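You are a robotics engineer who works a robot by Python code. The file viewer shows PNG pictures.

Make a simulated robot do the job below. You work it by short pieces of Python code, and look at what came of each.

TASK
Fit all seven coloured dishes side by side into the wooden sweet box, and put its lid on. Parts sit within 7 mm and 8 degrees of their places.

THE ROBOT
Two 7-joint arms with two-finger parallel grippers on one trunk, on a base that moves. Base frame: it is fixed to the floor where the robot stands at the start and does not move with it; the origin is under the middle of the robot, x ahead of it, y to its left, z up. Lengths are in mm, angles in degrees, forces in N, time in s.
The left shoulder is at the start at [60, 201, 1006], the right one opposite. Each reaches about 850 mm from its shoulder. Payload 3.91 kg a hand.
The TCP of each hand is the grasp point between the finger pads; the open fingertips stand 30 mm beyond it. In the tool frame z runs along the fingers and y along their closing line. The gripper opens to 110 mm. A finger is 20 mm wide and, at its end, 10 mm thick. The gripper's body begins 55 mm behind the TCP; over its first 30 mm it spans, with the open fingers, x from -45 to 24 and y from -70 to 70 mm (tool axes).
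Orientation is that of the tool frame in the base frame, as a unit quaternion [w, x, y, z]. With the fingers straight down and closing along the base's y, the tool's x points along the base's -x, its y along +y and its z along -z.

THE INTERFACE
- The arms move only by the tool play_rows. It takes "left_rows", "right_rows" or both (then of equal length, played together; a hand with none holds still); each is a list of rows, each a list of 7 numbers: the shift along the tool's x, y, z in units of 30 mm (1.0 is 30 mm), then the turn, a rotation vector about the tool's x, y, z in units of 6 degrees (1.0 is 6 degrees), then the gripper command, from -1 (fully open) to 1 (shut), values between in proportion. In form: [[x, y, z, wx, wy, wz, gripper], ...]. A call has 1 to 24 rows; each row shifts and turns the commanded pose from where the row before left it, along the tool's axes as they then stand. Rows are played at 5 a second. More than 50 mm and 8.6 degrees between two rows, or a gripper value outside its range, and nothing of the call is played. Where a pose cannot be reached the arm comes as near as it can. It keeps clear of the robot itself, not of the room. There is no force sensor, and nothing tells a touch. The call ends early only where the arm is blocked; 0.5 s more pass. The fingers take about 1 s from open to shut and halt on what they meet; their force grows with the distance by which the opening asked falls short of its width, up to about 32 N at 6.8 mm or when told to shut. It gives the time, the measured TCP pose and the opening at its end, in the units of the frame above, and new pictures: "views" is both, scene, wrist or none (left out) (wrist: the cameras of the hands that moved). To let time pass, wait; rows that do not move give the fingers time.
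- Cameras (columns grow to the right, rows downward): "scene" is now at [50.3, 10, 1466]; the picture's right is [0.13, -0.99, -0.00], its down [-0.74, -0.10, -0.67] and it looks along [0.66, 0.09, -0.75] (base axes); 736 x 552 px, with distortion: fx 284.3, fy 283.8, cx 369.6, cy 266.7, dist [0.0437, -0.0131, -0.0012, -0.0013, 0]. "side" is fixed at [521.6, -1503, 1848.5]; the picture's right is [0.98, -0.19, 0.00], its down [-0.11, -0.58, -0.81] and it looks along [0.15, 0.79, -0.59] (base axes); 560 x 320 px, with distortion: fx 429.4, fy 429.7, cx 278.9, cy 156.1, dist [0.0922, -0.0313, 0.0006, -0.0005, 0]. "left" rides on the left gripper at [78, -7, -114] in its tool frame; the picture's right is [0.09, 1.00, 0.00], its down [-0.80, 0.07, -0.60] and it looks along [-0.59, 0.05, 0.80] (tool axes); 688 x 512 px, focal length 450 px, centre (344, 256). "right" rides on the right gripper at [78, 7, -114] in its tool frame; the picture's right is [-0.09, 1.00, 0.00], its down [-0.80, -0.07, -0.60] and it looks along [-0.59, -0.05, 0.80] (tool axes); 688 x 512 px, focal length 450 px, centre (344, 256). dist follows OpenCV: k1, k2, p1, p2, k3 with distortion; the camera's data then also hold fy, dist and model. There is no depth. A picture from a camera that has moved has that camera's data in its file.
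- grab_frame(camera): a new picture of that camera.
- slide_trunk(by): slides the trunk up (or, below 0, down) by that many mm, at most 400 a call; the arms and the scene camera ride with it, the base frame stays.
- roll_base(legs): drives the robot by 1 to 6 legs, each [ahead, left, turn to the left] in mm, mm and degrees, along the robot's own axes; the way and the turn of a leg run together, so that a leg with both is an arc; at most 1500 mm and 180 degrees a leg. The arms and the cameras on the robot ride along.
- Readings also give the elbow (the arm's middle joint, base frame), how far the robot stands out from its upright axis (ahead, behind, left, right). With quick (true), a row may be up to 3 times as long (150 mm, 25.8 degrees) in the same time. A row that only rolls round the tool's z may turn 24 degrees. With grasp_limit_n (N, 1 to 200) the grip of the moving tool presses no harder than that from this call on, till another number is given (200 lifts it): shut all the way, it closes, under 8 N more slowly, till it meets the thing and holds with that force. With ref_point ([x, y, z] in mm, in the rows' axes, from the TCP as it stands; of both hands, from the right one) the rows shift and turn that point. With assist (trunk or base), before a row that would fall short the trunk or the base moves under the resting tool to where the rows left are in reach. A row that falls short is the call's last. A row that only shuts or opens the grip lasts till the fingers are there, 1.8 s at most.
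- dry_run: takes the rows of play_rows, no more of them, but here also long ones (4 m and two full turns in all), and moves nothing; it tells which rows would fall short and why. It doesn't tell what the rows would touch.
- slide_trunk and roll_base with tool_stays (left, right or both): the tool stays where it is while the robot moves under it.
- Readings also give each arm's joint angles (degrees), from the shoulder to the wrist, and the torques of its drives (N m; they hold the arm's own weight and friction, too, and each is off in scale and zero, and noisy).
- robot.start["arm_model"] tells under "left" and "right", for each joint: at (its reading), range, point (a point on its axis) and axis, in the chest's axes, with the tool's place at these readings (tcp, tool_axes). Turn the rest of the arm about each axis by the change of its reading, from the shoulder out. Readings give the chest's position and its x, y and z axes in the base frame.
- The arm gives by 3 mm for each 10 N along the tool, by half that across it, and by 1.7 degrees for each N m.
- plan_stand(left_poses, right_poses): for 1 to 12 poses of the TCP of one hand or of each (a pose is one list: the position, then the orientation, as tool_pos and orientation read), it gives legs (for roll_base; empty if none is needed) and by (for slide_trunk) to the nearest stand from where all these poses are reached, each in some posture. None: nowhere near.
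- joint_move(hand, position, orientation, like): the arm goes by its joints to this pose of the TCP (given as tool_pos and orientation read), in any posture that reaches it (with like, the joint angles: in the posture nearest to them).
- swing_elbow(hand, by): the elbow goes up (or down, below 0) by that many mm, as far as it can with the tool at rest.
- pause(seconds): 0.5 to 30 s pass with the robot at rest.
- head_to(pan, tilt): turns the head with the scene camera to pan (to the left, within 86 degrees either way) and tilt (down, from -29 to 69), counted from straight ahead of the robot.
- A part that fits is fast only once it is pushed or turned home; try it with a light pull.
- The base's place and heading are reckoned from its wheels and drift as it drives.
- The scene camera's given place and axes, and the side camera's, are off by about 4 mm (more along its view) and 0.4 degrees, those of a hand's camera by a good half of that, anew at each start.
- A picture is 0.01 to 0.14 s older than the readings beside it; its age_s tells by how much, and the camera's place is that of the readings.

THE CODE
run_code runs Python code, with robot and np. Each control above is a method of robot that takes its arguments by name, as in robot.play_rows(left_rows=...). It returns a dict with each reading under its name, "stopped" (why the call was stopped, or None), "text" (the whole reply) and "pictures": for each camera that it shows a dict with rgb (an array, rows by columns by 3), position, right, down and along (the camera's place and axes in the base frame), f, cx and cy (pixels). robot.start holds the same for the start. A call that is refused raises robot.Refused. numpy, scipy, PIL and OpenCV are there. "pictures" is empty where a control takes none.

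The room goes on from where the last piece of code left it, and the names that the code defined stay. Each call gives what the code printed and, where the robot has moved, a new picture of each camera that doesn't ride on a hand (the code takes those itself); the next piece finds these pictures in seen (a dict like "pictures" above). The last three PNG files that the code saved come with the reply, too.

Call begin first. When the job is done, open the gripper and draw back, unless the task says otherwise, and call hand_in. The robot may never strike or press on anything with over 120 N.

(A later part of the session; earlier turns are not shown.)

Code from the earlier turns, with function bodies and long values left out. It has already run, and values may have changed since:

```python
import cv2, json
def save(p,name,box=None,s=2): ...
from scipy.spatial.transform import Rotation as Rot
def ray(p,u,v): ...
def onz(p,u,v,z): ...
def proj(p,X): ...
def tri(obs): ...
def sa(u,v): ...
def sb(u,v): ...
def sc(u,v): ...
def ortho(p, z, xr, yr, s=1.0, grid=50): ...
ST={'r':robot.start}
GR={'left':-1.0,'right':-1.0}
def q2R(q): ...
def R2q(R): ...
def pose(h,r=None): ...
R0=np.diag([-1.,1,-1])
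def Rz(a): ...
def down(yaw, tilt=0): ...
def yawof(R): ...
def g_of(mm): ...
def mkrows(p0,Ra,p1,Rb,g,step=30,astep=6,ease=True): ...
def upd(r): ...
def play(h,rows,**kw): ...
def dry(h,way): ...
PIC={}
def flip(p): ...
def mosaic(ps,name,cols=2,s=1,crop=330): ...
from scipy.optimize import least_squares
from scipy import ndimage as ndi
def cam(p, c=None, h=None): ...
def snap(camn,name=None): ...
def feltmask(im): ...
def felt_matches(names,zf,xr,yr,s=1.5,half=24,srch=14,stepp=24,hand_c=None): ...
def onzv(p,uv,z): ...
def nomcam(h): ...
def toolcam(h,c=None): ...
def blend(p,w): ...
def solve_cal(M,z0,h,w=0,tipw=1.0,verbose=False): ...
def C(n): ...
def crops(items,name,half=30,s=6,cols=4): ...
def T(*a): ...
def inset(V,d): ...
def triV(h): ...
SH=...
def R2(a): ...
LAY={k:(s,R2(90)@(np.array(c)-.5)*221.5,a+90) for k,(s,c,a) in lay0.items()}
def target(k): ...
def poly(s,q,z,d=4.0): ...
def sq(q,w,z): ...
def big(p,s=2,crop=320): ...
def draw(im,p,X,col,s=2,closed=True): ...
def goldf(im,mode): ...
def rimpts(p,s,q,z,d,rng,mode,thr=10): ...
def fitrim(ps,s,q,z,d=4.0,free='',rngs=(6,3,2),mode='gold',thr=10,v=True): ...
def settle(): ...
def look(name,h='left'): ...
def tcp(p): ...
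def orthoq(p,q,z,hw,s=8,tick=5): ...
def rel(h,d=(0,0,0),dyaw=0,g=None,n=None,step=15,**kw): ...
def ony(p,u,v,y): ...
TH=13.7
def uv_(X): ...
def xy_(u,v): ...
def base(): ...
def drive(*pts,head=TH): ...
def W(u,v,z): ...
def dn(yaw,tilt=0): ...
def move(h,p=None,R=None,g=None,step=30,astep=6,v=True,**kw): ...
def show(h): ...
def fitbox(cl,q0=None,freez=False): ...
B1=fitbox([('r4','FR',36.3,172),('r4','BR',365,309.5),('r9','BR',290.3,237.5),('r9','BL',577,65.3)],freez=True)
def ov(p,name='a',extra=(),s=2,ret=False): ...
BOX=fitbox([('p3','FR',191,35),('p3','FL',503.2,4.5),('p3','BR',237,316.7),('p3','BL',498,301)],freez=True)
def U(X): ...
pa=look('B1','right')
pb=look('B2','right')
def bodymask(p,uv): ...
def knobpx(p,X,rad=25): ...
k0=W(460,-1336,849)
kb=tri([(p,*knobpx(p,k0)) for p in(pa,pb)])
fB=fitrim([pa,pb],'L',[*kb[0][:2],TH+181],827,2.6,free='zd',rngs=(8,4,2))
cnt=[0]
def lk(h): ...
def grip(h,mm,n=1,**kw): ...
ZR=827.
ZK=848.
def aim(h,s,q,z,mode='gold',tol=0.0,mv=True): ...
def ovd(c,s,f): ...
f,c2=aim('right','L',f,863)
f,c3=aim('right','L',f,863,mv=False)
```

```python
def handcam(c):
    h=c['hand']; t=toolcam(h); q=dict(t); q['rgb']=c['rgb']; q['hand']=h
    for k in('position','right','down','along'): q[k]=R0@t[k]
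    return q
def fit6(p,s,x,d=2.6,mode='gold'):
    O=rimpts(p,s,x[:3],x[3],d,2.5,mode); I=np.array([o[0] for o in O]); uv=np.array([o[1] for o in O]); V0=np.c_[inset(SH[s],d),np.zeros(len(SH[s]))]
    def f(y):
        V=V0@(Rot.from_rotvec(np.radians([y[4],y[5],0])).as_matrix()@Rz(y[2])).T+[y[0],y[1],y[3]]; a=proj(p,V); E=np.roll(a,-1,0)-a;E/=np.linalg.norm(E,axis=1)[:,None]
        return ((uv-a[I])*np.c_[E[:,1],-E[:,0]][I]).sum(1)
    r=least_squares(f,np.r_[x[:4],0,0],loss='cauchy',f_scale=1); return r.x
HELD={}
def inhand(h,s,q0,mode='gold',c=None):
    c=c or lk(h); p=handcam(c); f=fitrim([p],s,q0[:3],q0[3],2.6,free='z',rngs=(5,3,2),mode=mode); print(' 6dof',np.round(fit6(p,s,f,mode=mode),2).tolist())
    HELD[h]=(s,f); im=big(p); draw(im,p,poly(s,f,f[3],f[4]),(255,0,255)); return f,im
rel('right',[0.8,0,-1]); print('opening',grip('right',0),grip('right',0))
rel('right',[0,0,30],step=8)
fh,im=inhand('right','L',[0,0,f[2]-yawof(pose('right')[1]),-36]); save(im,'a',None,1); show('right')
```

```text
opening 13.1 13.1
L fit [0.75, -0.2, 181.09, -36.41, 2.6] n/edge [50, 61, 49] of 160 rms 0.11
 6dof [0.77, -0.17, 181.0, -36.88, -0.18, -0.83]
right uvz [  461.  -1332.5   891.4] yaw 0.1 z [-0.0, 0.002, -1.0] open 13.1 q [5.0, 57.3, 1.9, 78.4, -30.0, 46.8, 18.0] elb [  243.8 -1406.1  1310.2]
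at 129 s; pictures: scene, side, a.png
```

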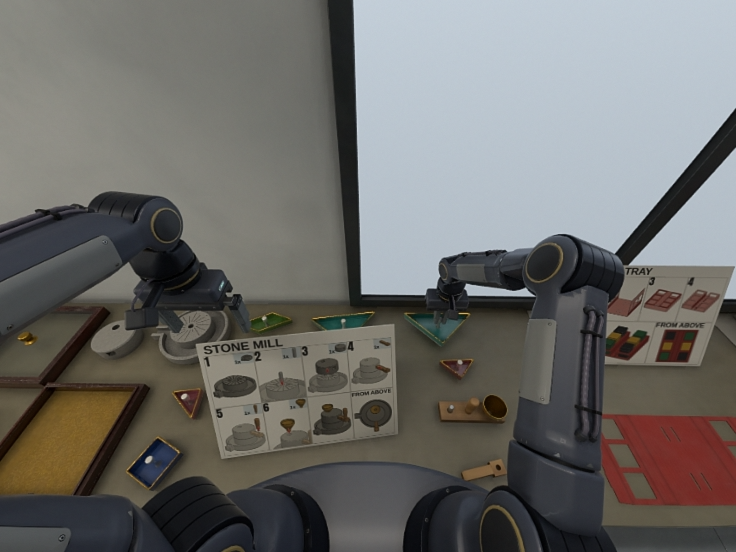

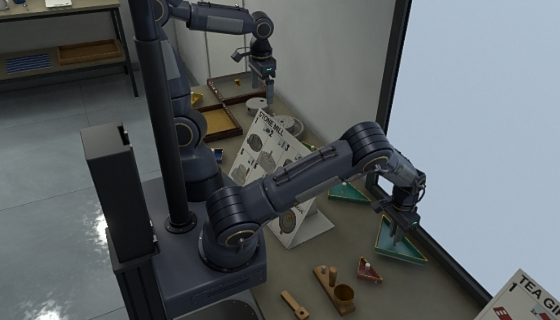

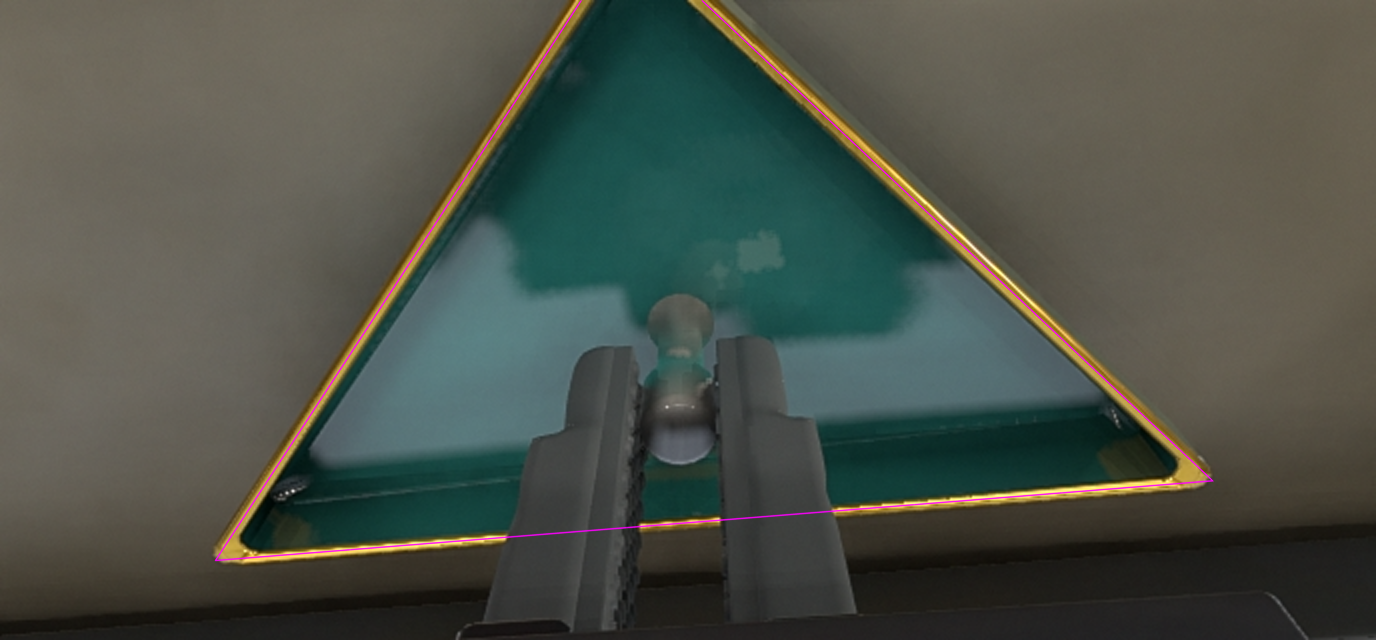

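```python
move('right',W(440,-1340,1000),dn(0),step=25,v=False)
move('right',W(400,-1370,1200),dn(0),step=30,v=False)
move('right',W(240,-1390,1200),dn(0),step=30)
move('left',W(380,-1000,1170),dn(0),v=False)
move('left',W(460,-1032,1130),dn(0)); c0=lk('left')
move('left',W(462,-1032,1030),dn(0),step=20); c=lk('left')
fA=fitrim([c],'L',[*xy_(466,-1032),TH+188],ZR,2.6,rngs=(10,5,2)); print(uv_(fA))
save(np.vstack([big(c0),ovd(c,'L',fA)]),'a',None,1)
```

```text
right uvz [  239.8 -1389.1  1201. ] yaw -0.5 z [0.002, 0.004, -1.0] open 13.1 q [2.1, -4.1, 6.3, 106.9, -19.7, 79.1, 9.5] elb [  -64.8 -1436.7  1463.8]
left uvz [  462.1 -1033.2  1128.7] yaw 0.3 z [-0.004, -0.0, -1.0] open 109.8 q [-26.7, 46.2, -14.6, 63.2, -8.9, 77.4, 17.7] elb [ 169.1 -939.3 1404.5]
left uvz [  459.1 -1029.5  1028.5] yaw 0.3 z [-0.004, -0.0, -1.0] open 109.8 q [-23.6, 51.6, -14.5, 72.2, -9.1, 62.3, 17.9] elb [ 192.8 -943.4 1380.8]
L fit [979.9, -370.53, 202.57, 827.0, 2.6] n/edge [43, 79, 40] of 162 rms 0.19
[  466.7 -1032.4]
at 143 s; pictures: scene, side, a.png
```

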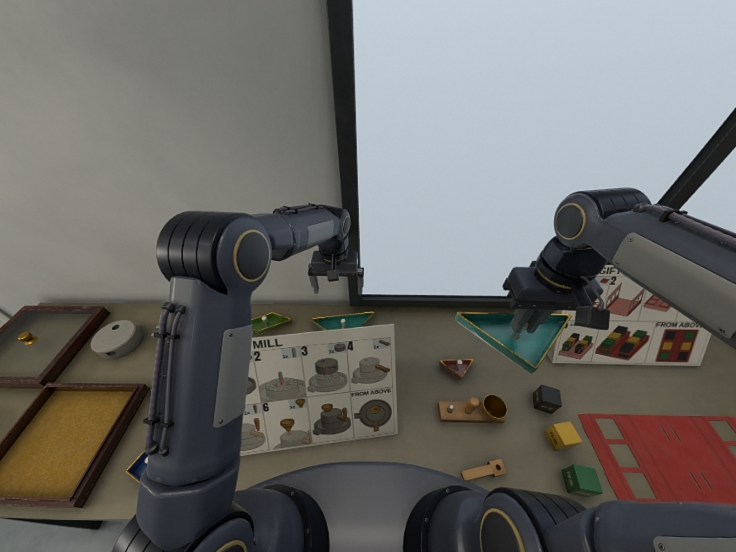

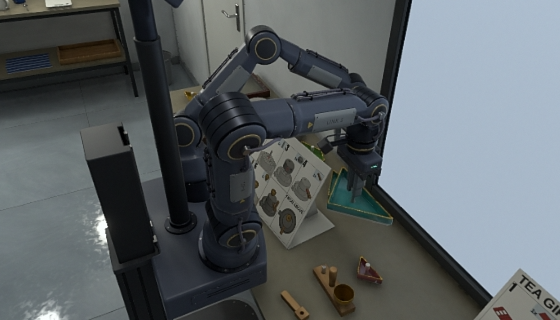

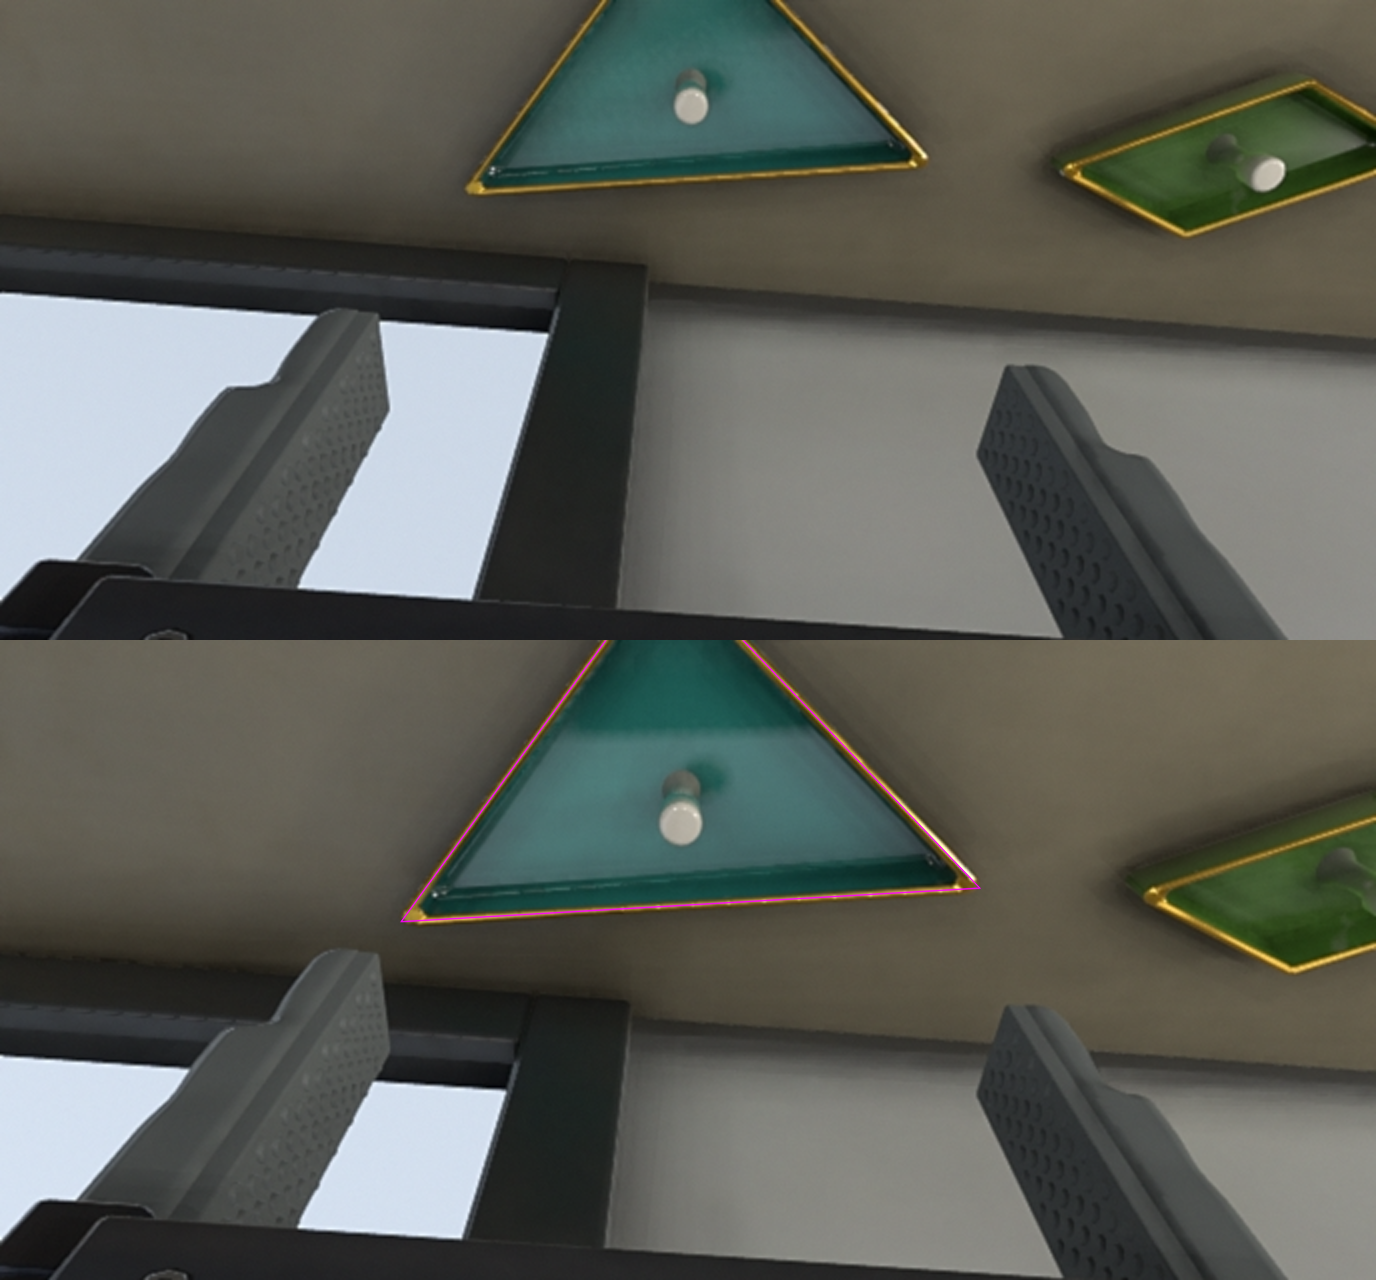

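```python
print('frame front',U(onz(c0,322,132,808)),U(onz(c,314,180,808)))
fG=fitrim([c0],'P',[*onz(c0,633,86,ZK)[:2],TH-65],ZR,2.6,rngs=(10,5,2)); print('green',uv_(fG),fG[2]-TH)
grip('left',32)
move('left',W(465,-1032,950),dn(0),step=20)
f,c1=aim('left','L',fA,897); show('left')
f,c2=aim('left','L',f,863)
f,c3=aim('left','L',f,863,mv=False)
save(ovd(c3,'L',f),'a',None,1); show('left')
```

```text
frame front [  551.2 -1047.4   808. ] [  551.1 -1046.6   808. ]
P fit [924.62, -125.79, -50.53, 827.0, 2.6] n/edge [9, 36, 23, 29] of 97 rms 0.17
green [ 470.9 -781.6] -64.2347540485385
left uvz [  464.7 -1032.6   949.9] yaw -0.5 z [-0.008, 0.001, -1.0] open 31.8 q [-20.7, 59.9, -14.1, 72.2, -9.1, 53.9, 17.6] elb [ 224.7 -954.3 1340.3]
L fit [980.64, -370.46, 202.45, 827.0, 2.6] n/edge [45, 72, 44] of 161 rms 0.13
 knob-centroid [-0.9  0.2] z free 826.8 delta [  2.2   0.6 -53.5] tcp z 950.5
left uvz [  470.5 -1032.8   896.8] yaw -0.4 z [-0.008, 0.001, -1.0] open 31.8 q [-18.6, 66.0, -13.9, 70.6, -9.1, 49.1, 17.4] elb [ 242.5 -960.6 1310.2]
L fit [981.95, -370.11, 202.45, 827.0, 2.6] n/edge [47, 62, 45] of 154 rms 0.27
 knob-centroid [-3.5  0.4] z free 826.0 delta [ -1.7  -0.2 -34.4] tcp z 897.4
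L fit [981.41, -371.12, 202.44, 827.0, 2.6] n/edge [49, 59, 48] of 156 rms 0.19
 knob-centroid [-5.9 -0.9] z free 826.6 delta [-0.3  0.1  0.5] tcp z 862.5
left uvz [  468.  -1032.7   862. ] yaw -0.5 z [-0.008, 0.001, -1.0] open 31.8 q [-17.2, 70.0, -13.9, 69.7, -9.2, 45.7, 17.4] elb [ 254.9 -963.  1287. ]
at 150 s; pictures: scene, side, a.png
```

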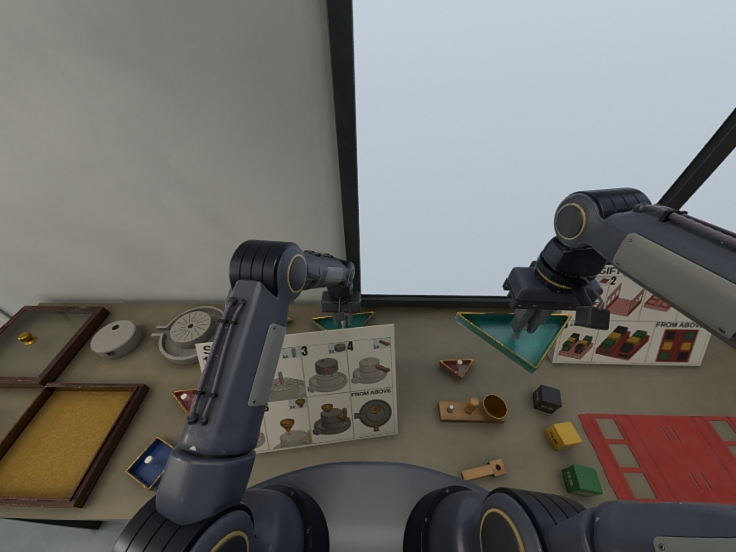

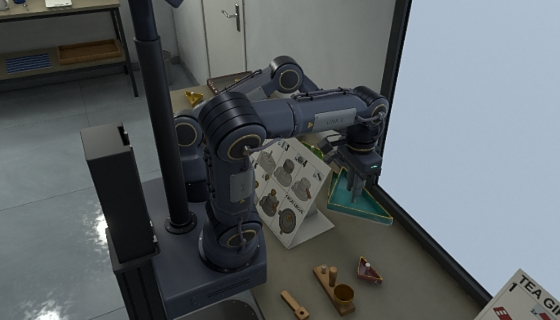

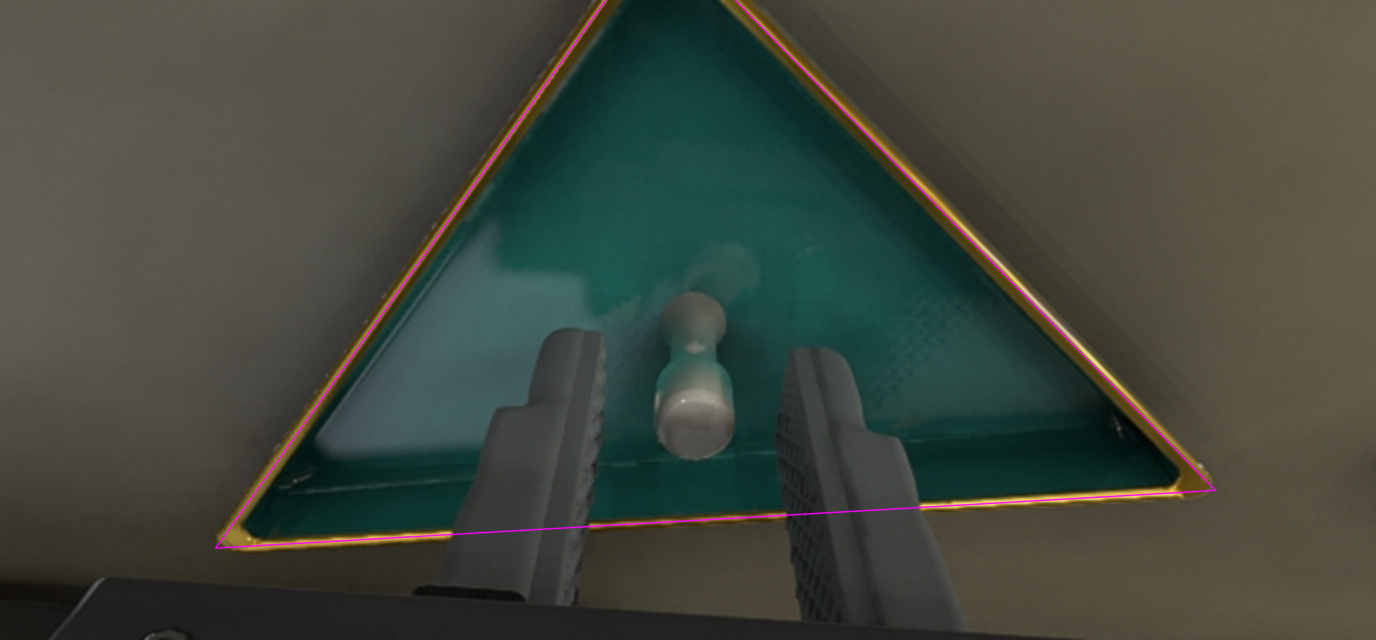

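```python
print('opening',grip('left',0),grip('left',0))
rel('left',[0,0,30],step=8)
fh,im=inhand('left','L',[0,0,f[2]-yawof(pose('left')[1]),-36]); save(im,'a',None,1)
assert ST['r']['left_opening']>10
move('left',W(455,-1032,1000),dn(0),step=25,v=False)
move('left',W(440,-1032,1190),dn(0),step=30,v=False)
move('left',W(240,-860,1200),dn(0),step=30)
r=drive((-290,-1125),(-290,-405))
r=upd(robot.head_to(pan=0,tilt=55))
```

```text
opening 13.1 13.1
L fit [0.24, -0.31, 189.3, -35.77, 2.6] n/edge [49, 59, 49] of 157 rms 0.18
 6dof [0.22, -0.13, 189.06, -35.3, -0.56, 0.72]
left uvz [ 240.9 -861.1 1201.8] yaw 0.2 z [0.0, -0.002, -1.0] open 13.1 q [-29.2, -2.1, -21.2, 105.6, -21.0, 80.0, 11.7] elb [ -63.2 -799.1 1460.1]
stopped None base [105.9  44.6  13.3] uv [-284.2 -422.1] out [396.0, 287.0, 389.0, 381.0]
at 166 s; pictures: scene, side, a.png
```

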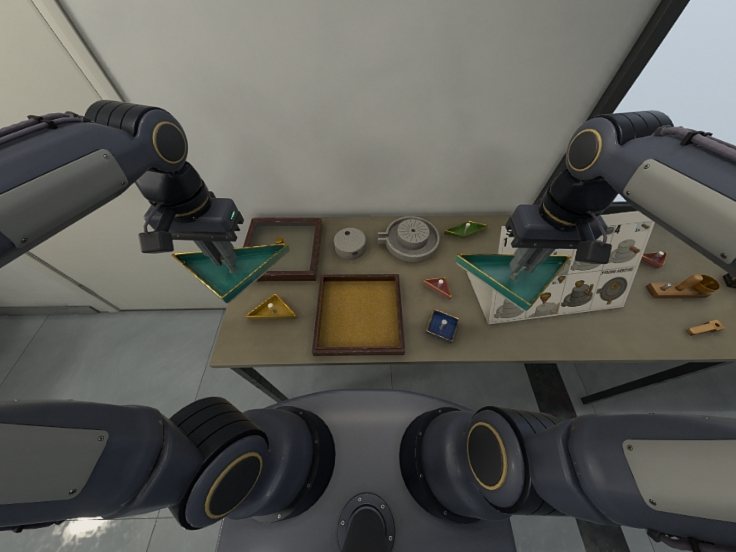

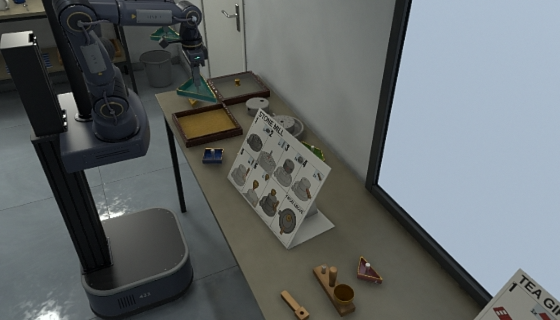

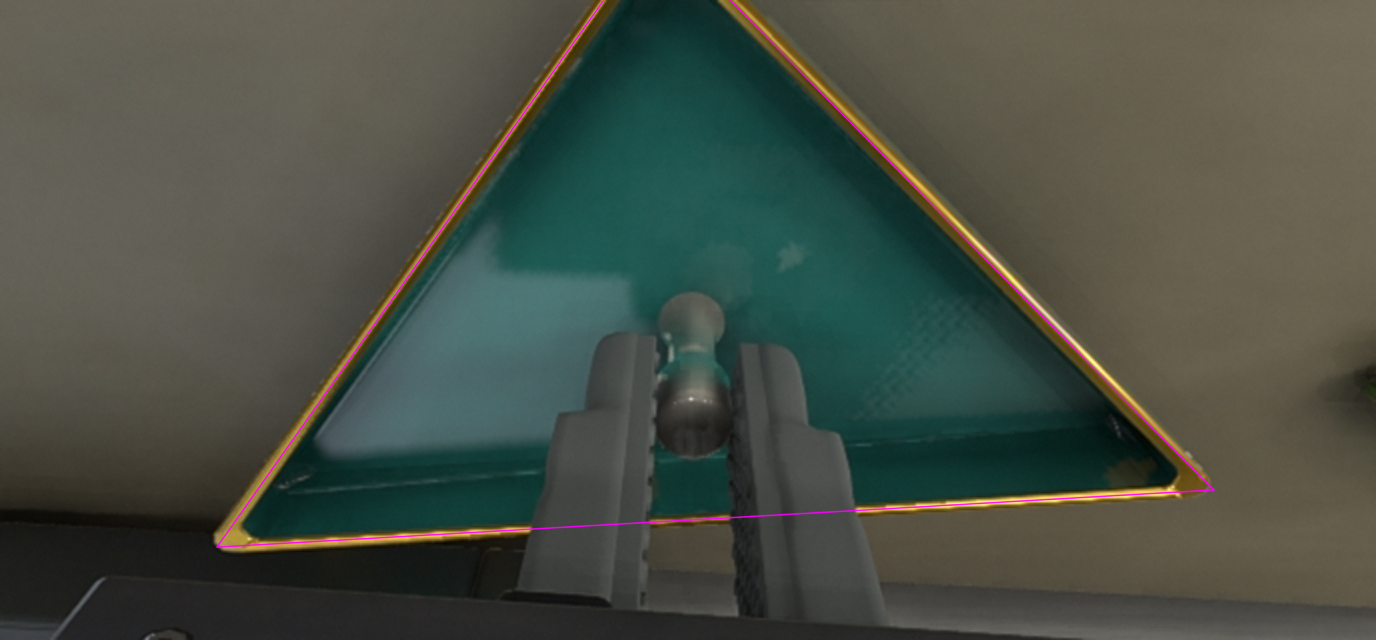

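```python
FS=2.0; FH=125
def orthob(p,q,z,hw=FH,s=FS): return orthoq(p,np.array(q),z,hw,s,0)
def feltimg(p,q,z):
    im=orthob(p,q,z); a=np.arange(FH,-FH,-1/FS); ins=(np.abs(a)[:,None]<110)&(np.abs(a)[None]<110)
    g=im[...,:2].astype(np.float32).mean(2); m0=ndi.binary_closing(feltmask(im),iterations=2)&ins
    g=(ndi.gaussian_filter(g,1.1)-ndi.gaussian_filter(g,5))/(ndi.gaussian_filter(g,5)+1)*100
    m=ndi.binary_erosion(m0,iterations=9)&(ndi.maximum_filter(np.abs(g),9)<11)
    return g,m
def regfelt(p,q,z,srchs=(24,4),v=True,half=16,MAP=None):
    G,GM=MAP or FMAP; x=np.r_[q[:3],z].astype(float); N=G.shape[0]
    for srch in srchs:
        g,m=feltimg(p,x[:3],x[3]); A=[];B=[]; Gp=np.pad(G*GM,srch)
        for r in range(half,N-half,10):
            for c in range(half,N-half,10):
                if not m[r-half:r+half,c-half:c+half].all(): continue
                res=cv2.matchTemplate(Gp[r-half:r+half+2*srch,c-half:c+half+2*srch].astype(np.float32),g[r-half:r+half,c-half:c+half].astype(np.float32),cv2.TM_CCOEFF_NORMED)
                y,xx=np.unravel_index(res.argmax(),res.shape)
                if res[y,xx]<0.55 or min(y,xx)==0 or max(y,xx)==2*srch: continue
                dy=0.5*(res[y-1,xx]-res[y+1,xx])/(res[y-1,xx]-2*res[y,xx]+res[y+1,xx]);dx=0.5*(res[y,xx-1]-res[y,xx+1])/(res[y,xx-1]-2*res[y,xx]+res[y,xx+1])
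                A.append([FH-r/FS,FH-c/FS]);B.append([FH-(r+y+dy-srch)/FS,FH-(c+xx+dx-srch)/FS])
        if len(A)<4: print('felt: too few',len(A)); return None
        A=np.array(A);B=np.array(B); uv=proj(p,np.c_[A@R2(x[2]).T+x[:2],np.full(len(A),x[3])])
        x0=x.copy(); x[:2]+=R2(x[2])@np.median(A-B,0)
        def f(y): return np.r_[(onzv(p,uv,y[3])[:,:2]-(B@R2(y[2]).T+y[:2])).ravel(),(y[3]-z)*0.1,(y[2]-q[2])*0.3]
        r=least_squares(f,x,loss='cauchy',f_scale=0.3); x=r.x
    if v: print(' felt n',len(A),'spread',B.std(0),'rms %.2f'%np.sqrt(np.median(r.fun**2)),'box',np.round(x,2).tolist())
    return x
Bq=np.array([539.7,159.8,12.3])
FMAP=feltimg(C('v1'),Bq,813.5)
nm=['v0','box1','v1','v2','v3','v4','v5','v6']
for it in range(2):
    REG={n:regfelt(C(n),Bq,813.5,(8,3),v=it==1) for n in nm}
    if it==1:
        for n,q in [('r1',Bq),('r2',Bq),('r3',Bq),('r6',Bq),('r8',Bq),('r4',B1),('r7',B1),('r9',B1),('r5',B1),('p3',BOX)]: print(n,end=''); REG[n]=regfelt(C(n),q,812,(8,3))
    else:
        mean=np.mean([REG[n] for n in nm],0); print(mean)
    acc=0;wt=0
    for n,x in REG.items():
        if x is None: continue
        g,m=feltimg(C(n),x[:3],x[3]); w=ndi.gaussian_filter(m*1.,3)*m/(C(n)['position'][2]-813)**2; acc=acc+g*w; wt=wt+w
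    FMAP=(acc/(wt+1e-12),wt>0)
ims=[]
for n in('v1','v6','p3','r3','r4','r6'):
    x=REG[n]; im=orthob(C(n),x[:3],x[3],120,2)
    im=np.clip((im/255.)**0.7*255,0,255).astype(np.uint8)
    for k in(16,464):
        for t in range(0,480,40): im[k,t:t+12]=(0,255,255); im[t:t+12,k]=(0,255,255)
    ims.append(im)
mosaic(ims,'a',3,1,999)
```

```text
[540.2 160.5  12.3 813.1]
 felt n 1155 spread [59.1 48.5] rms 0.03 box [540.41, 160.48, 12.29, 812.93]
 felt n 1410 spread [54.3 53.9] rms 0.02 box [540.16, 160.91, 12.25, 813.09]
 felt n 1464 spread [56.1 54.2] rms 0.02 box [539.7, 159.8, 12.3, 813.5]
 felt n 649 spread [41.  48.5] rms 0.02 box [540.51, 160.81, 12.27, 812.51]
 felt n 521 spread [43.4 40.4] rms 0.02 box [540.35, 160.59, 12.33, 812.95]
 felt n 701 spread [52.9 32.3] rms 0.02 box [539.87, 160.58, 12.39, 813.89]
 felt n 974 spread [52.5 46.2] rms 0.02 box [540.13, 160.47, 12.3, 813.15]
 felt n 1358 spread [54.3 52.5] rms 0.02 box [540.74, 160.64, 12.23, 812.87]
r1 felt n 1431 spread [55.9 53.5] rms 0.03 box [539.62, 161.38, 12.37, 812.51]
r2 felt n 1190 spread [57.5 50.4] rms 0.03 box [540.08, 160.7, 12.43, 812.66]
r3 felt n 1164 spread [52.4 49.7] rms 0.03 box [539.4, 160.79, 12.39, 813.18]
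r6 felt n 911 spread [51.4 38.5] rms 0.03 box [540.18, 160.98, 12.41, 812.32]
r8 felt n 1041 spread [46.4 53.7] rms 0.04 box [539.81, 162.07, 12.34, 811.81]
r4 felt n 981 spread [54.9 41. ] rms 0.03 box [490.65, 160.67, 13.69, 812.02]
r7 felt n 969 spread [51.7 46.9] rms 0.03 box [490.23, 160.56, 13.64, 811.43]
r9 felt n 650 spread [35.6 48.3] rms 0.03 box [490.22, 160.84, 13.59, 812.53]
r5 felt n 444 spread [18.  51.8] rms 0.03 box [491.0, 161.14, 13.58, 812.46]
p3 felt n 1467 spread [56.1 54.3] rms 0.03 box [516.71, 164.21, 13.93, 812.45]
at 166 s; pictures: a.png
```

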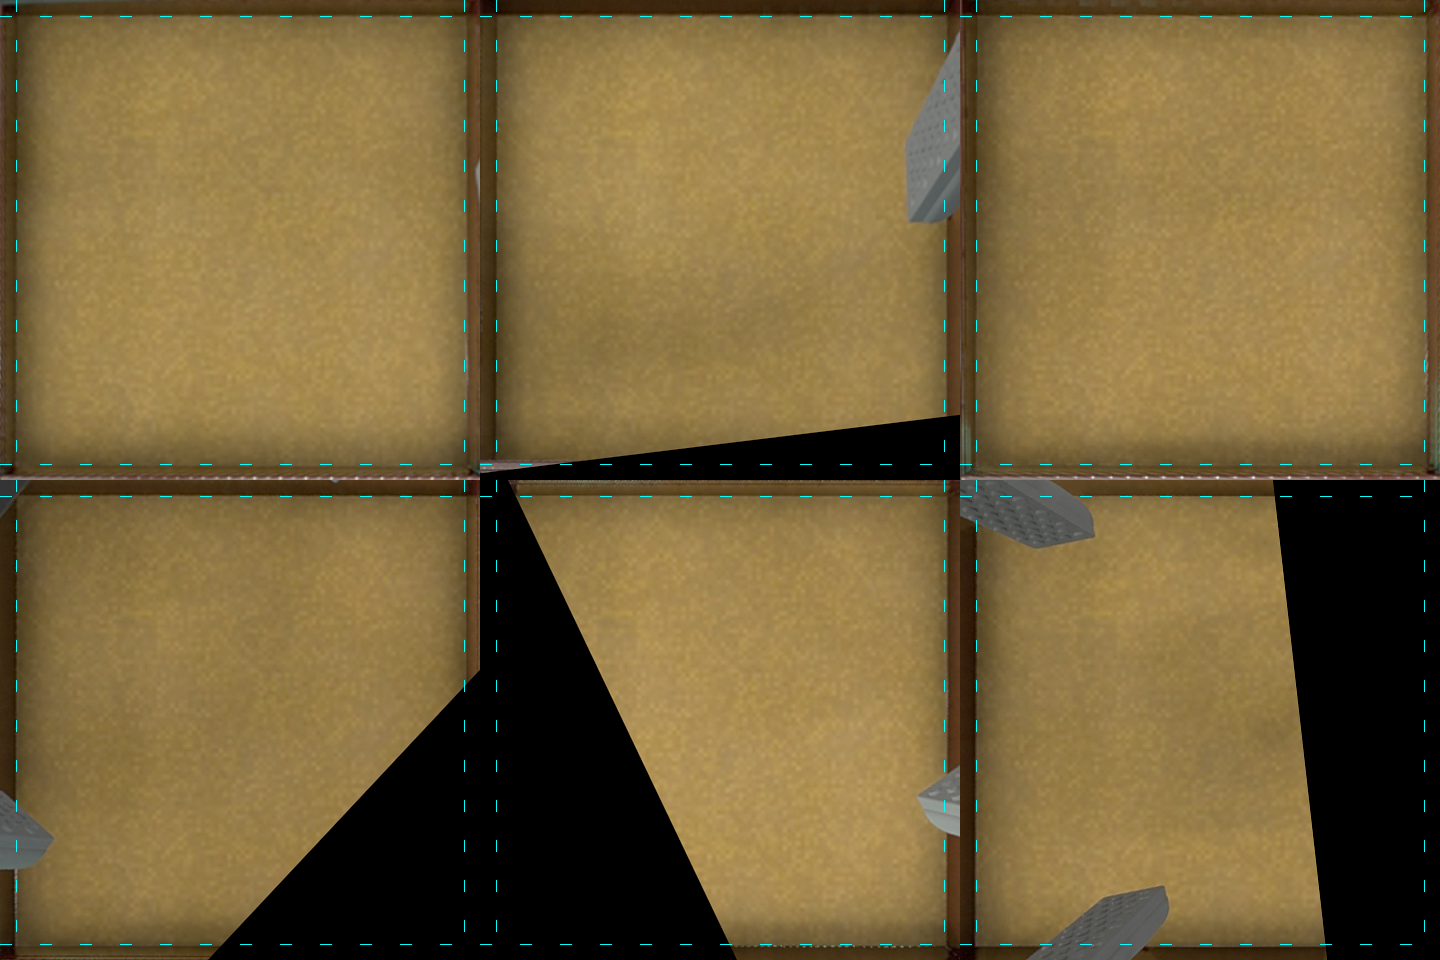

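```python
def wallpos(n,side):
    x=REG[n]; p=C(n); t=np.arange(108,118,0.1); out=[]
    for s in np.arange(-90,91,10):
        d=R2(side)@np.stack([t,np.full_like(t,s)]); pr=0
        for e in(-2,-1,0,1,2):
            XY=(d.T+R2(side)@[0,e])@R2(x[2]).T+x[:2]; uv=proj(p,np.c_[XY,np.full(len(t),x[3])])
            pr=pr+ndi.map_coordinates(p['rgb'][...,1].astype(float),[uv[:,1],uv[:,0]],order=1)
        if uv.min()<2 or not bodymask(p,uv).all(): continue
        g=ndi.gaussian_filter1d(pr,3,order=1); out.append((s,t[g.argmin()]))
    out=np.array(out); m=np.median(out[:,1]); k=np.abs(out[:,1]-m)<0.7; c=np.polyfit(out[k,0],out[k,1],1); return n,side,round(c[1],2),round(np.degrees(c[0]),2),k.sum()
for n,s in[('v6',0),('r5',0),('r3',0),('r6',90),('r8',90),('v4',90),('r4',-90),('r7',-90),('v5',-90),('r6',180),('r3',180),('r4',180)]:
    try: print(wallpos(n,s))
    except Exception as e: print(n,s,e)
```

```text
('v6', 0, np.float64(112.46), np.float64(-0.05), np.int64(19))
('r5', 0, np.float64(112.31), np.float64(0.08), np.int64(16))
('r3', 0, np.float64(112.36), np.float64(0.13), np.int64(19))
('r6', 90, np.float64(112.18), np.float64(0.23), np.int64(19))
('r8', 90, np.float64(112.08), np.float64(0.13), np.int64(19))
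('v4', 90, np.float64(111.89), np.float64(0.23), np.int64(19))
('r4', -90, np.float64(113.31), np.float64(0.15), np.int64(16))
('r7', -90, np.float64(113.2), np.float64(0.12), np.int64(14))
('v5', -90, np.float64(113.17), np.float64(-0.18), np.int64(19))
('r6', 180, np.float64(113.06), np.float64(0.26), np.int64(14))
('r3', 180, np.float64(117.57), np.float64(0.08), np.int64(5))
('r4', 180, np.float64(113.09), np.float64(0.11), np.int64(9))
at 166 s; pictures: none, as the robot has not moved
```

```python
from scipy.optimize import linprog, minimize
HW=112.7; DO=1.25
def outl(s,q):
    V=inset(SH[s],DO); out=[]
    for i in range(len(V)):
        a,b,c=V[i-1],V[i],V[(i+1)%len(V)]; e1=(a-b)/np.linalg.norm(a-b);e2=(c-b)/np.linalg.norm(c-b)
        if e1@e2>0.5: out+=[b+e1*2.0,b+e2*2.0]
        else: out.append(b)
    return np.array(out)@R2(q[2]).T+q[:2]
def axes(V): E=np.roll(V,-1,0)-V;E/=np.linalg.norm(E,axis=1)[:,None]; return np.c_[E[:,1],-E[:,0]]
def sep(A,B):
    N=np.vstack([axes(A),-axes(B)]); g=(B@N.T).min(0)-(A@N.T).max(0); j=g.argmax(); return g[j],N[j]
keys=list(LAY); NOM={k:np.r_[LAY[k][1]*225.4/221.5,LAY[k][2]] for k in keys}; SK={k:LAY[k][0] for k in keys}
def plan(fixed={},wg=0.9):
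    A=[];b=[];n=len(keys); base_={k:fixed.get(k,NOM[k]) for k in keys}
    for i,k in enumerate(keys):
        V=outl(SK[k],base_[k])
        if k not in fixed:
          for ax in range(2):
            for sg in(1,-1):
                r=np.zeros(2*n+1);r[2*i+ax]=sg;A.append(r);b.append(HW-wg-(sg*V[:,ax]).max())
        for j in range(i+1,n):
            if k in fixed and keys[j] in fixed: continue
            g,N=sep(V,outl(SK[keys[j]],base_[keys[j]]))
            if g<12: r=np.zeros(2*n+1);r[2*i:2*i+2]=N;r[2*j:2*j+2]=-N;r[-1]=1;A.append(r);b.append(g)
    bd=[(0,0) if k in fixed else (-5,5) for k in keys for _ in(0,1)]+[(-5,10)]
    A=np.array(A);b=np.array(b)
    r=linprog(np.r_[np.zeros(2*n),-1],A,b,bounds=bd); g=r.x[-1]
    # soft version spreads the rest of the slack
    pr=A[:,-1]>0
    f=lambda x: np.sum(np.exp(-(b[pr]-A[pr,:-1]@x-g)/0.7))
    x=minimize(f,r.x[:-1],constraints={'type':'ineq','fun':lambda x:b[~pr]-A[~pr,:-1]@x},bounds=bd[:-1],method='SLSQP').x
    return {k:base_[k]+[x[2*i],x[2*i+1],0] for i,k in enumerate(keys)},g
TG,g=plan(); print(g); 
for k in keys: print(k,TG[k],TG[k]-NOM[k])
PLACED={}
def gaps(k,q):
    V=outl(SK[k],q); d={'back':HW-V[:,0].max(),'front':HW+V[:,0].min(),'left':HW-V[:,1].max(),'right':HW+V[:,1].min()}
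    for j,qj in PLACED.items():
        if j!=k: d[j]=sep(V,outl(SK[j],qj))[0]
    return {a:round(float(b),2) for a,b in d.items() if b<15}
def truebox(x): return np.r_[x[:2]+R2(x[2])@[-0.35,-0.6],x[2]-0.13]
def tobox(q,b): return np.r_[R2(-b[2])@(np.array(q[:2])-b[:2]),q[2]-b[2]]
def toworld(q,b): return np.r_[b[:2]+R2(b[2])@q[:2],q[2]+b[2]]
def wrap(a): return (a+180)%360-180
BM=np.array([516.7,164.2,13.93,812.8])
def ovb(c,b,zf,extra=(),s=2):
    im=big(c,s); draw(im,c,sq(b,249.5,zf+20.7),(0,255,255),s);draw(im,c,sq(b,2*HW,zf+28.7),(0,255,255),s)
    for X,col in extra: draw(im,c,X,col,s)
    return im
move('left',W(200,-300,1100),dn(0),v=False)
move('left',W(143+68,-404,930),dn(-9),step=25); c=lk('left')
x=regfelt(c,BM[:3],812.8,(40,4)); fh,im=inhand('left','L',HELD['left'][1],c=c)
save(ovb(c,truebox(x),x[3]),'a',None,1)
```

```text
3.4260210786884655
L1 [ 75.7  -0.4 180. ] [ 0.6 -0.4  0. ]
L2 [  0.4 -75.7  90. ] [ 0.4 -0.6  0. ]
M [-75.7  75.7 135. ] [-0.6  0.6  0. ]
Q [  0.4  56.7 135. ] [0.4 0.4 0. ]
S1 [ 57.3  94.4 270. ] [0.9 0.5 0. ]
S2 [-37.8  -0.7   0. ] [-0.2 -0.7  0. ]
P [-85.  -28.7  90. ] [-0.5 -0.6  0. ]
left uvz [ 206.6 -401.5  931.5] yaw -8.8 z [0.004, 0.006, -1.0] open 13.1 q [-29.5, 56.8, -13.1, 89.5, -12.0, 42.2, 22.9] elb [  19.9 -294.6 1370.6]
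 felt n 63 spread [ 9.6 79.9] rms 0.02 box [513.36, 167.75, 14.08, 813.02]
L fit [0.37, -0.17, 189.23, -35.96, 2.6] n/edge [50, 59, 49] of 158 rms 0.16
 6dof [0.37, -0.07, 189.06, -36.32, -0.28, -0.67]
at 172 s; pictures: scene, side, a.png
```

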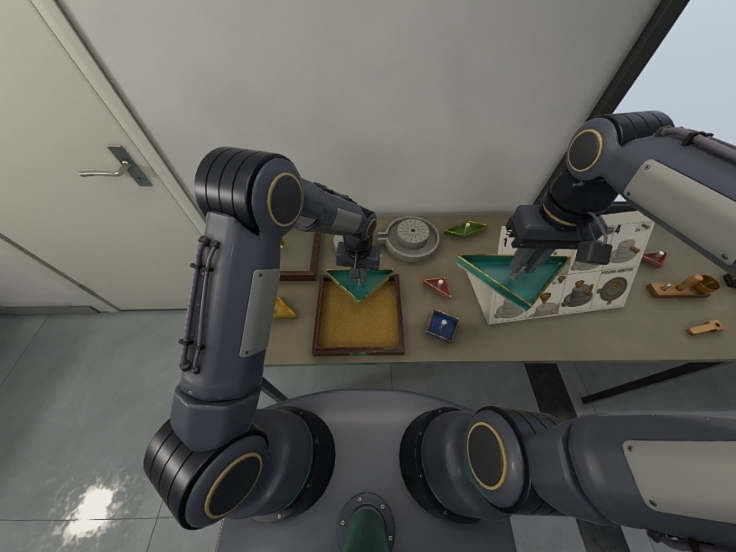

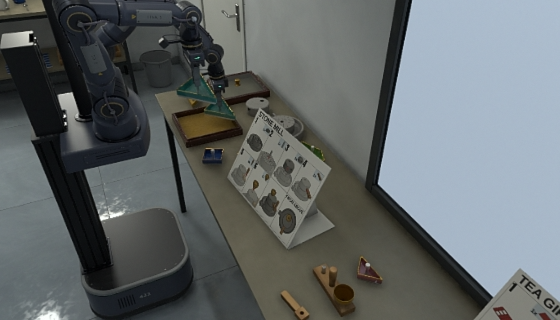

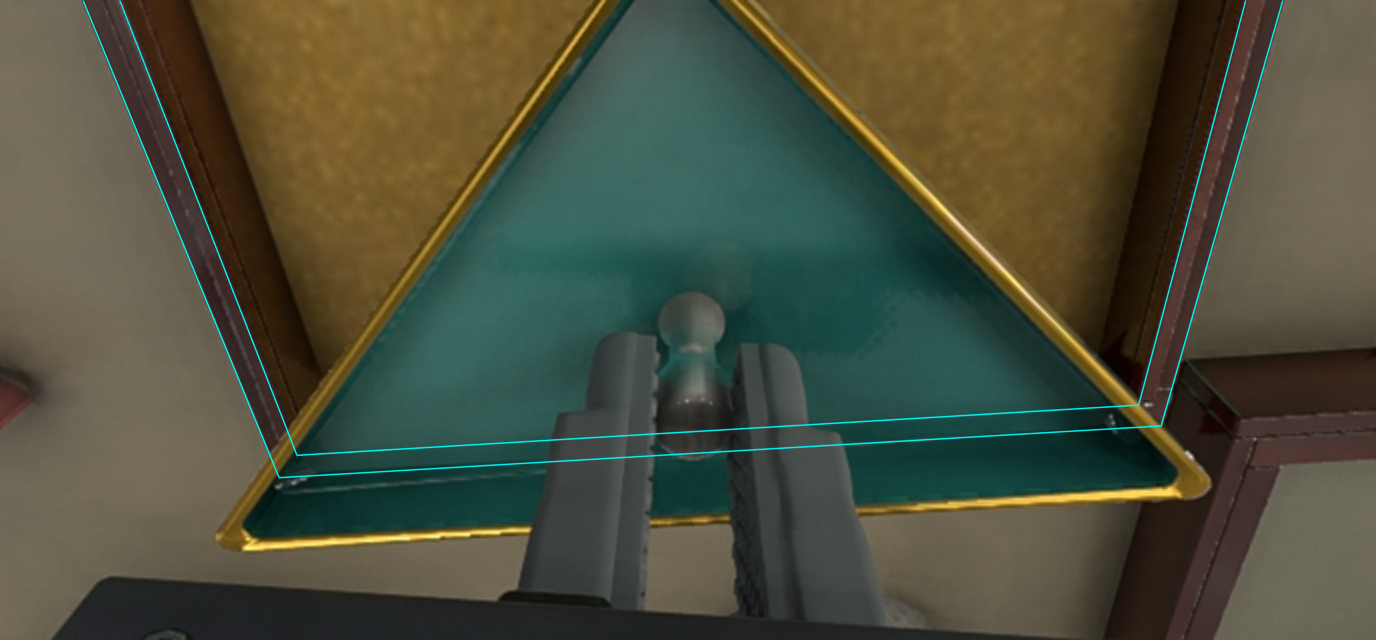

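```python
BM=x.copy(); DH=19.5
def state(h,k,mode='gold',refit=True,srch=(12,4)):
    global BM
    c=lk(h); x=regfelt(c,BM[:3],BM[3],srch)
    if x is None: print('!! no felt, using last box'); x=BM.copy()
    else: BM=x.copy()
    s,f=HELD[h]
    if refit:
        f=fitrim([handcam(c)],s,f[:3],f[3],2.6,free='z',rngs=(3,2),mode=mode,v=False); HELD[h]=(s,f)
    Rw=c['tcpR']@R0; X=c['tcp']+Rw@[f[0],f[1],f[3]]; e=Rw@np.r_[R2(f[2])[:,0],0]; a=np.degrees(np.arctan2(e[1],e[0]))
    b=truebox(x); q=tobox([X[0],X[1],a],b); q[2]=TG[k][2]+wrap(q[2]-TG[k][2]); hgt=X[2]-DH-x[3]
    print(' held',np.round(f[:4],2).tolist(),'| off target',np.round(q-TG[k],2).tolist(),'height %.1f'%hgt,gaps(k,q))
    return dict(c=c,q=q,hgt=hgt,b=b,zf=x[3],h=h,k=k)
def goto(st,off,hgt,step=8):
    t=TG[st['k']]+np.r_[off,0]; d=t-st['q']; rel(st['h'],np.r_[R2(st['b'][2])@d[:2],hgt-st['hgt']],d[2],step=step)
def pic(st,name='a',ret=False):
    ex=[(poly(SK[j],toworld(q,st['b']),st['zf']+DH,2.6),(255,255,255)) for j,q in PLACED.items()]
    ex.append((poly(SK[st['k']],toworld(st['q'],st['b']),st['zf']+DH+st['hgt'],2.6),(255,0,255)))
    im=ovb(st['c'],st['b'],st['zf'],ex)
    if ret: return im
    save(im,name,None,1)
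st=state('left','L1'); goto(st,(-7,0),36,15)
st=state('left','L1'); goto(st,(-7,0),20)
st=state('left','L1'); goto(st,(-7,0),5)
st=state('left','L1'); pic(st); print(ST['r']['left_joint torques'])
```

```text
felt n 62 spread [ 9.6 80. ] rms 0.02 box [513.37, 167.79, 14.08, 813.1]
 held [0.37, -0.18, 189.24, -35.97] | off target [-8.88, -1.87, 0.24] height 62.9 {'back': 9.34, 'left': 7.27, 'right': 3.0}
 felt n 66 spread [10.4 76.4] rms 0.02 box [513.96, 167.4, 14.08, 812.8]
 held [0.35, -0.17, 189.25, -35.9] | off target [-6.28, -1.45, 0.24] height 34.7 {'back': 6.73, 'left': 6.84, 'right': 3.42}
 felt n 66 spread [10.3 74.4] rms 0.03 box [514.54, 168.15, 14.16, 812.62]
 held [0.34, -0.18, 189.26, -35.84] | off target [-7.61, 0.84, -0.28] height 20.0 {'back': 7.98, 'left': 4.88, 'right': 5.39}
 felt n 73 spread [10.8 76.1] rms 0.03 box [513.41, 167.95, 14.15, 813.27]
 held [0.3, -0.24, 189.32, -36.33] | off target [-7.25, -0.56, -0.19] height 5.8 {'back': 7.79, 'left': 6.22, 'right': 4.05}
[-3.78, -16.94, 1.8, -2.53, 0.09, -0.19, -0.08]
at 177 s; pictures: scene, side, a.png
```

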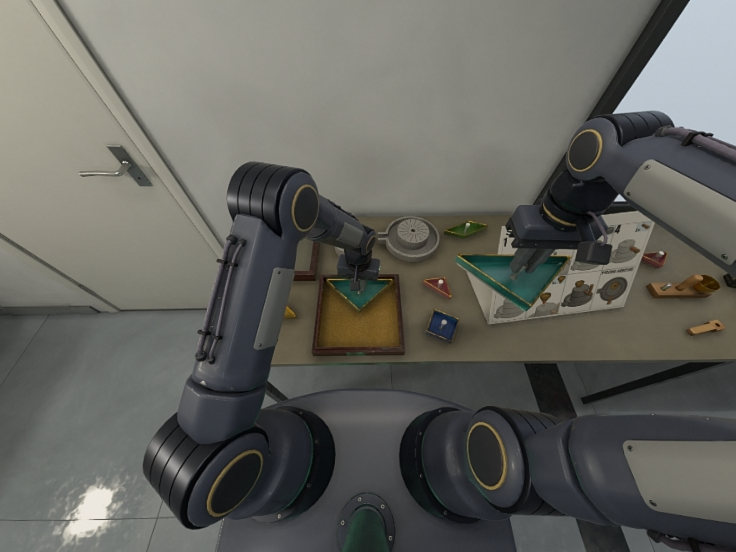

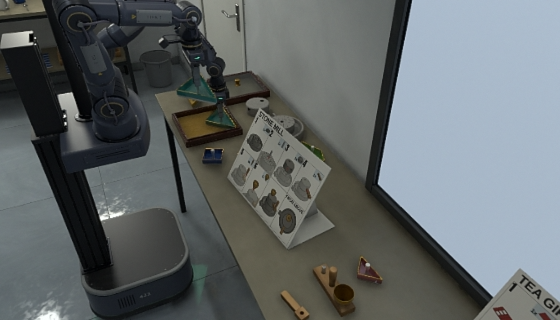

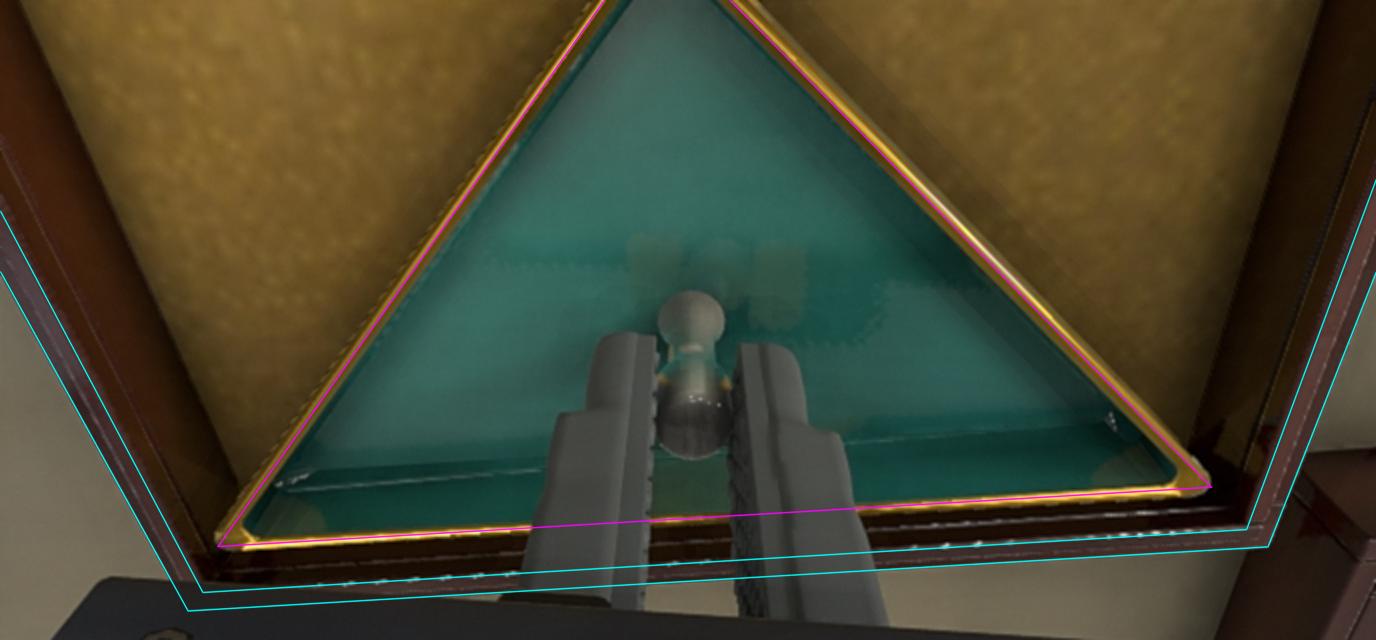

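```python
goto(st,(-1.5,0),3,3); st=state('left','L1')
goto(st,(0,0),2,3); st=state('left','L1'); print(ST['r']['left_joint torques'])
goto(st,(0,0),-1,2); st=state('left','L1'); print(ST['r']['left_joint torques']); pic(st)
```

```text
felt n 69 spread [10.4 77.6] rms 0.03 box [513.65, 168.72, 14.11, 812.98]
 held [0.29, -0.22, 189.1, -36.1] | off target [-2.94, -1.71, 0.08] height 5.9 {'back': 3.69, 'left': 7.2, 'right': 3.06}
 felt n 67 spread [ 9.7 77.4] rms 0.03 box [513.1, 168.42, 14.14, 812.89]
 held [0.28, -0.19, 189.09, -36.0] | off target [-2.0, -1.7, 0.02] height 6.0 {'back': 2.86, 'left': 7.23, 'right': 3.04}
[-0.97, -10.65, -0.87, -2.89, -0.67, -1.6, -0.01]
 felt n 66 spread [10. 77.] rms 0.03 box [513.44, 168.8, 14.18, 812.84]
 held [-0.86, -0.04, 189.04, -32.85] | off target [0.42, -1.11, -0.05] height 5.9 {'back': 0.38, 'left': 6.69, 'right': 3.58}
[0.36, -8.56, -1.95, -1.8, -0.94, -1.08, -0.02]
at 181 s; pictures: scene, side, a.png
```

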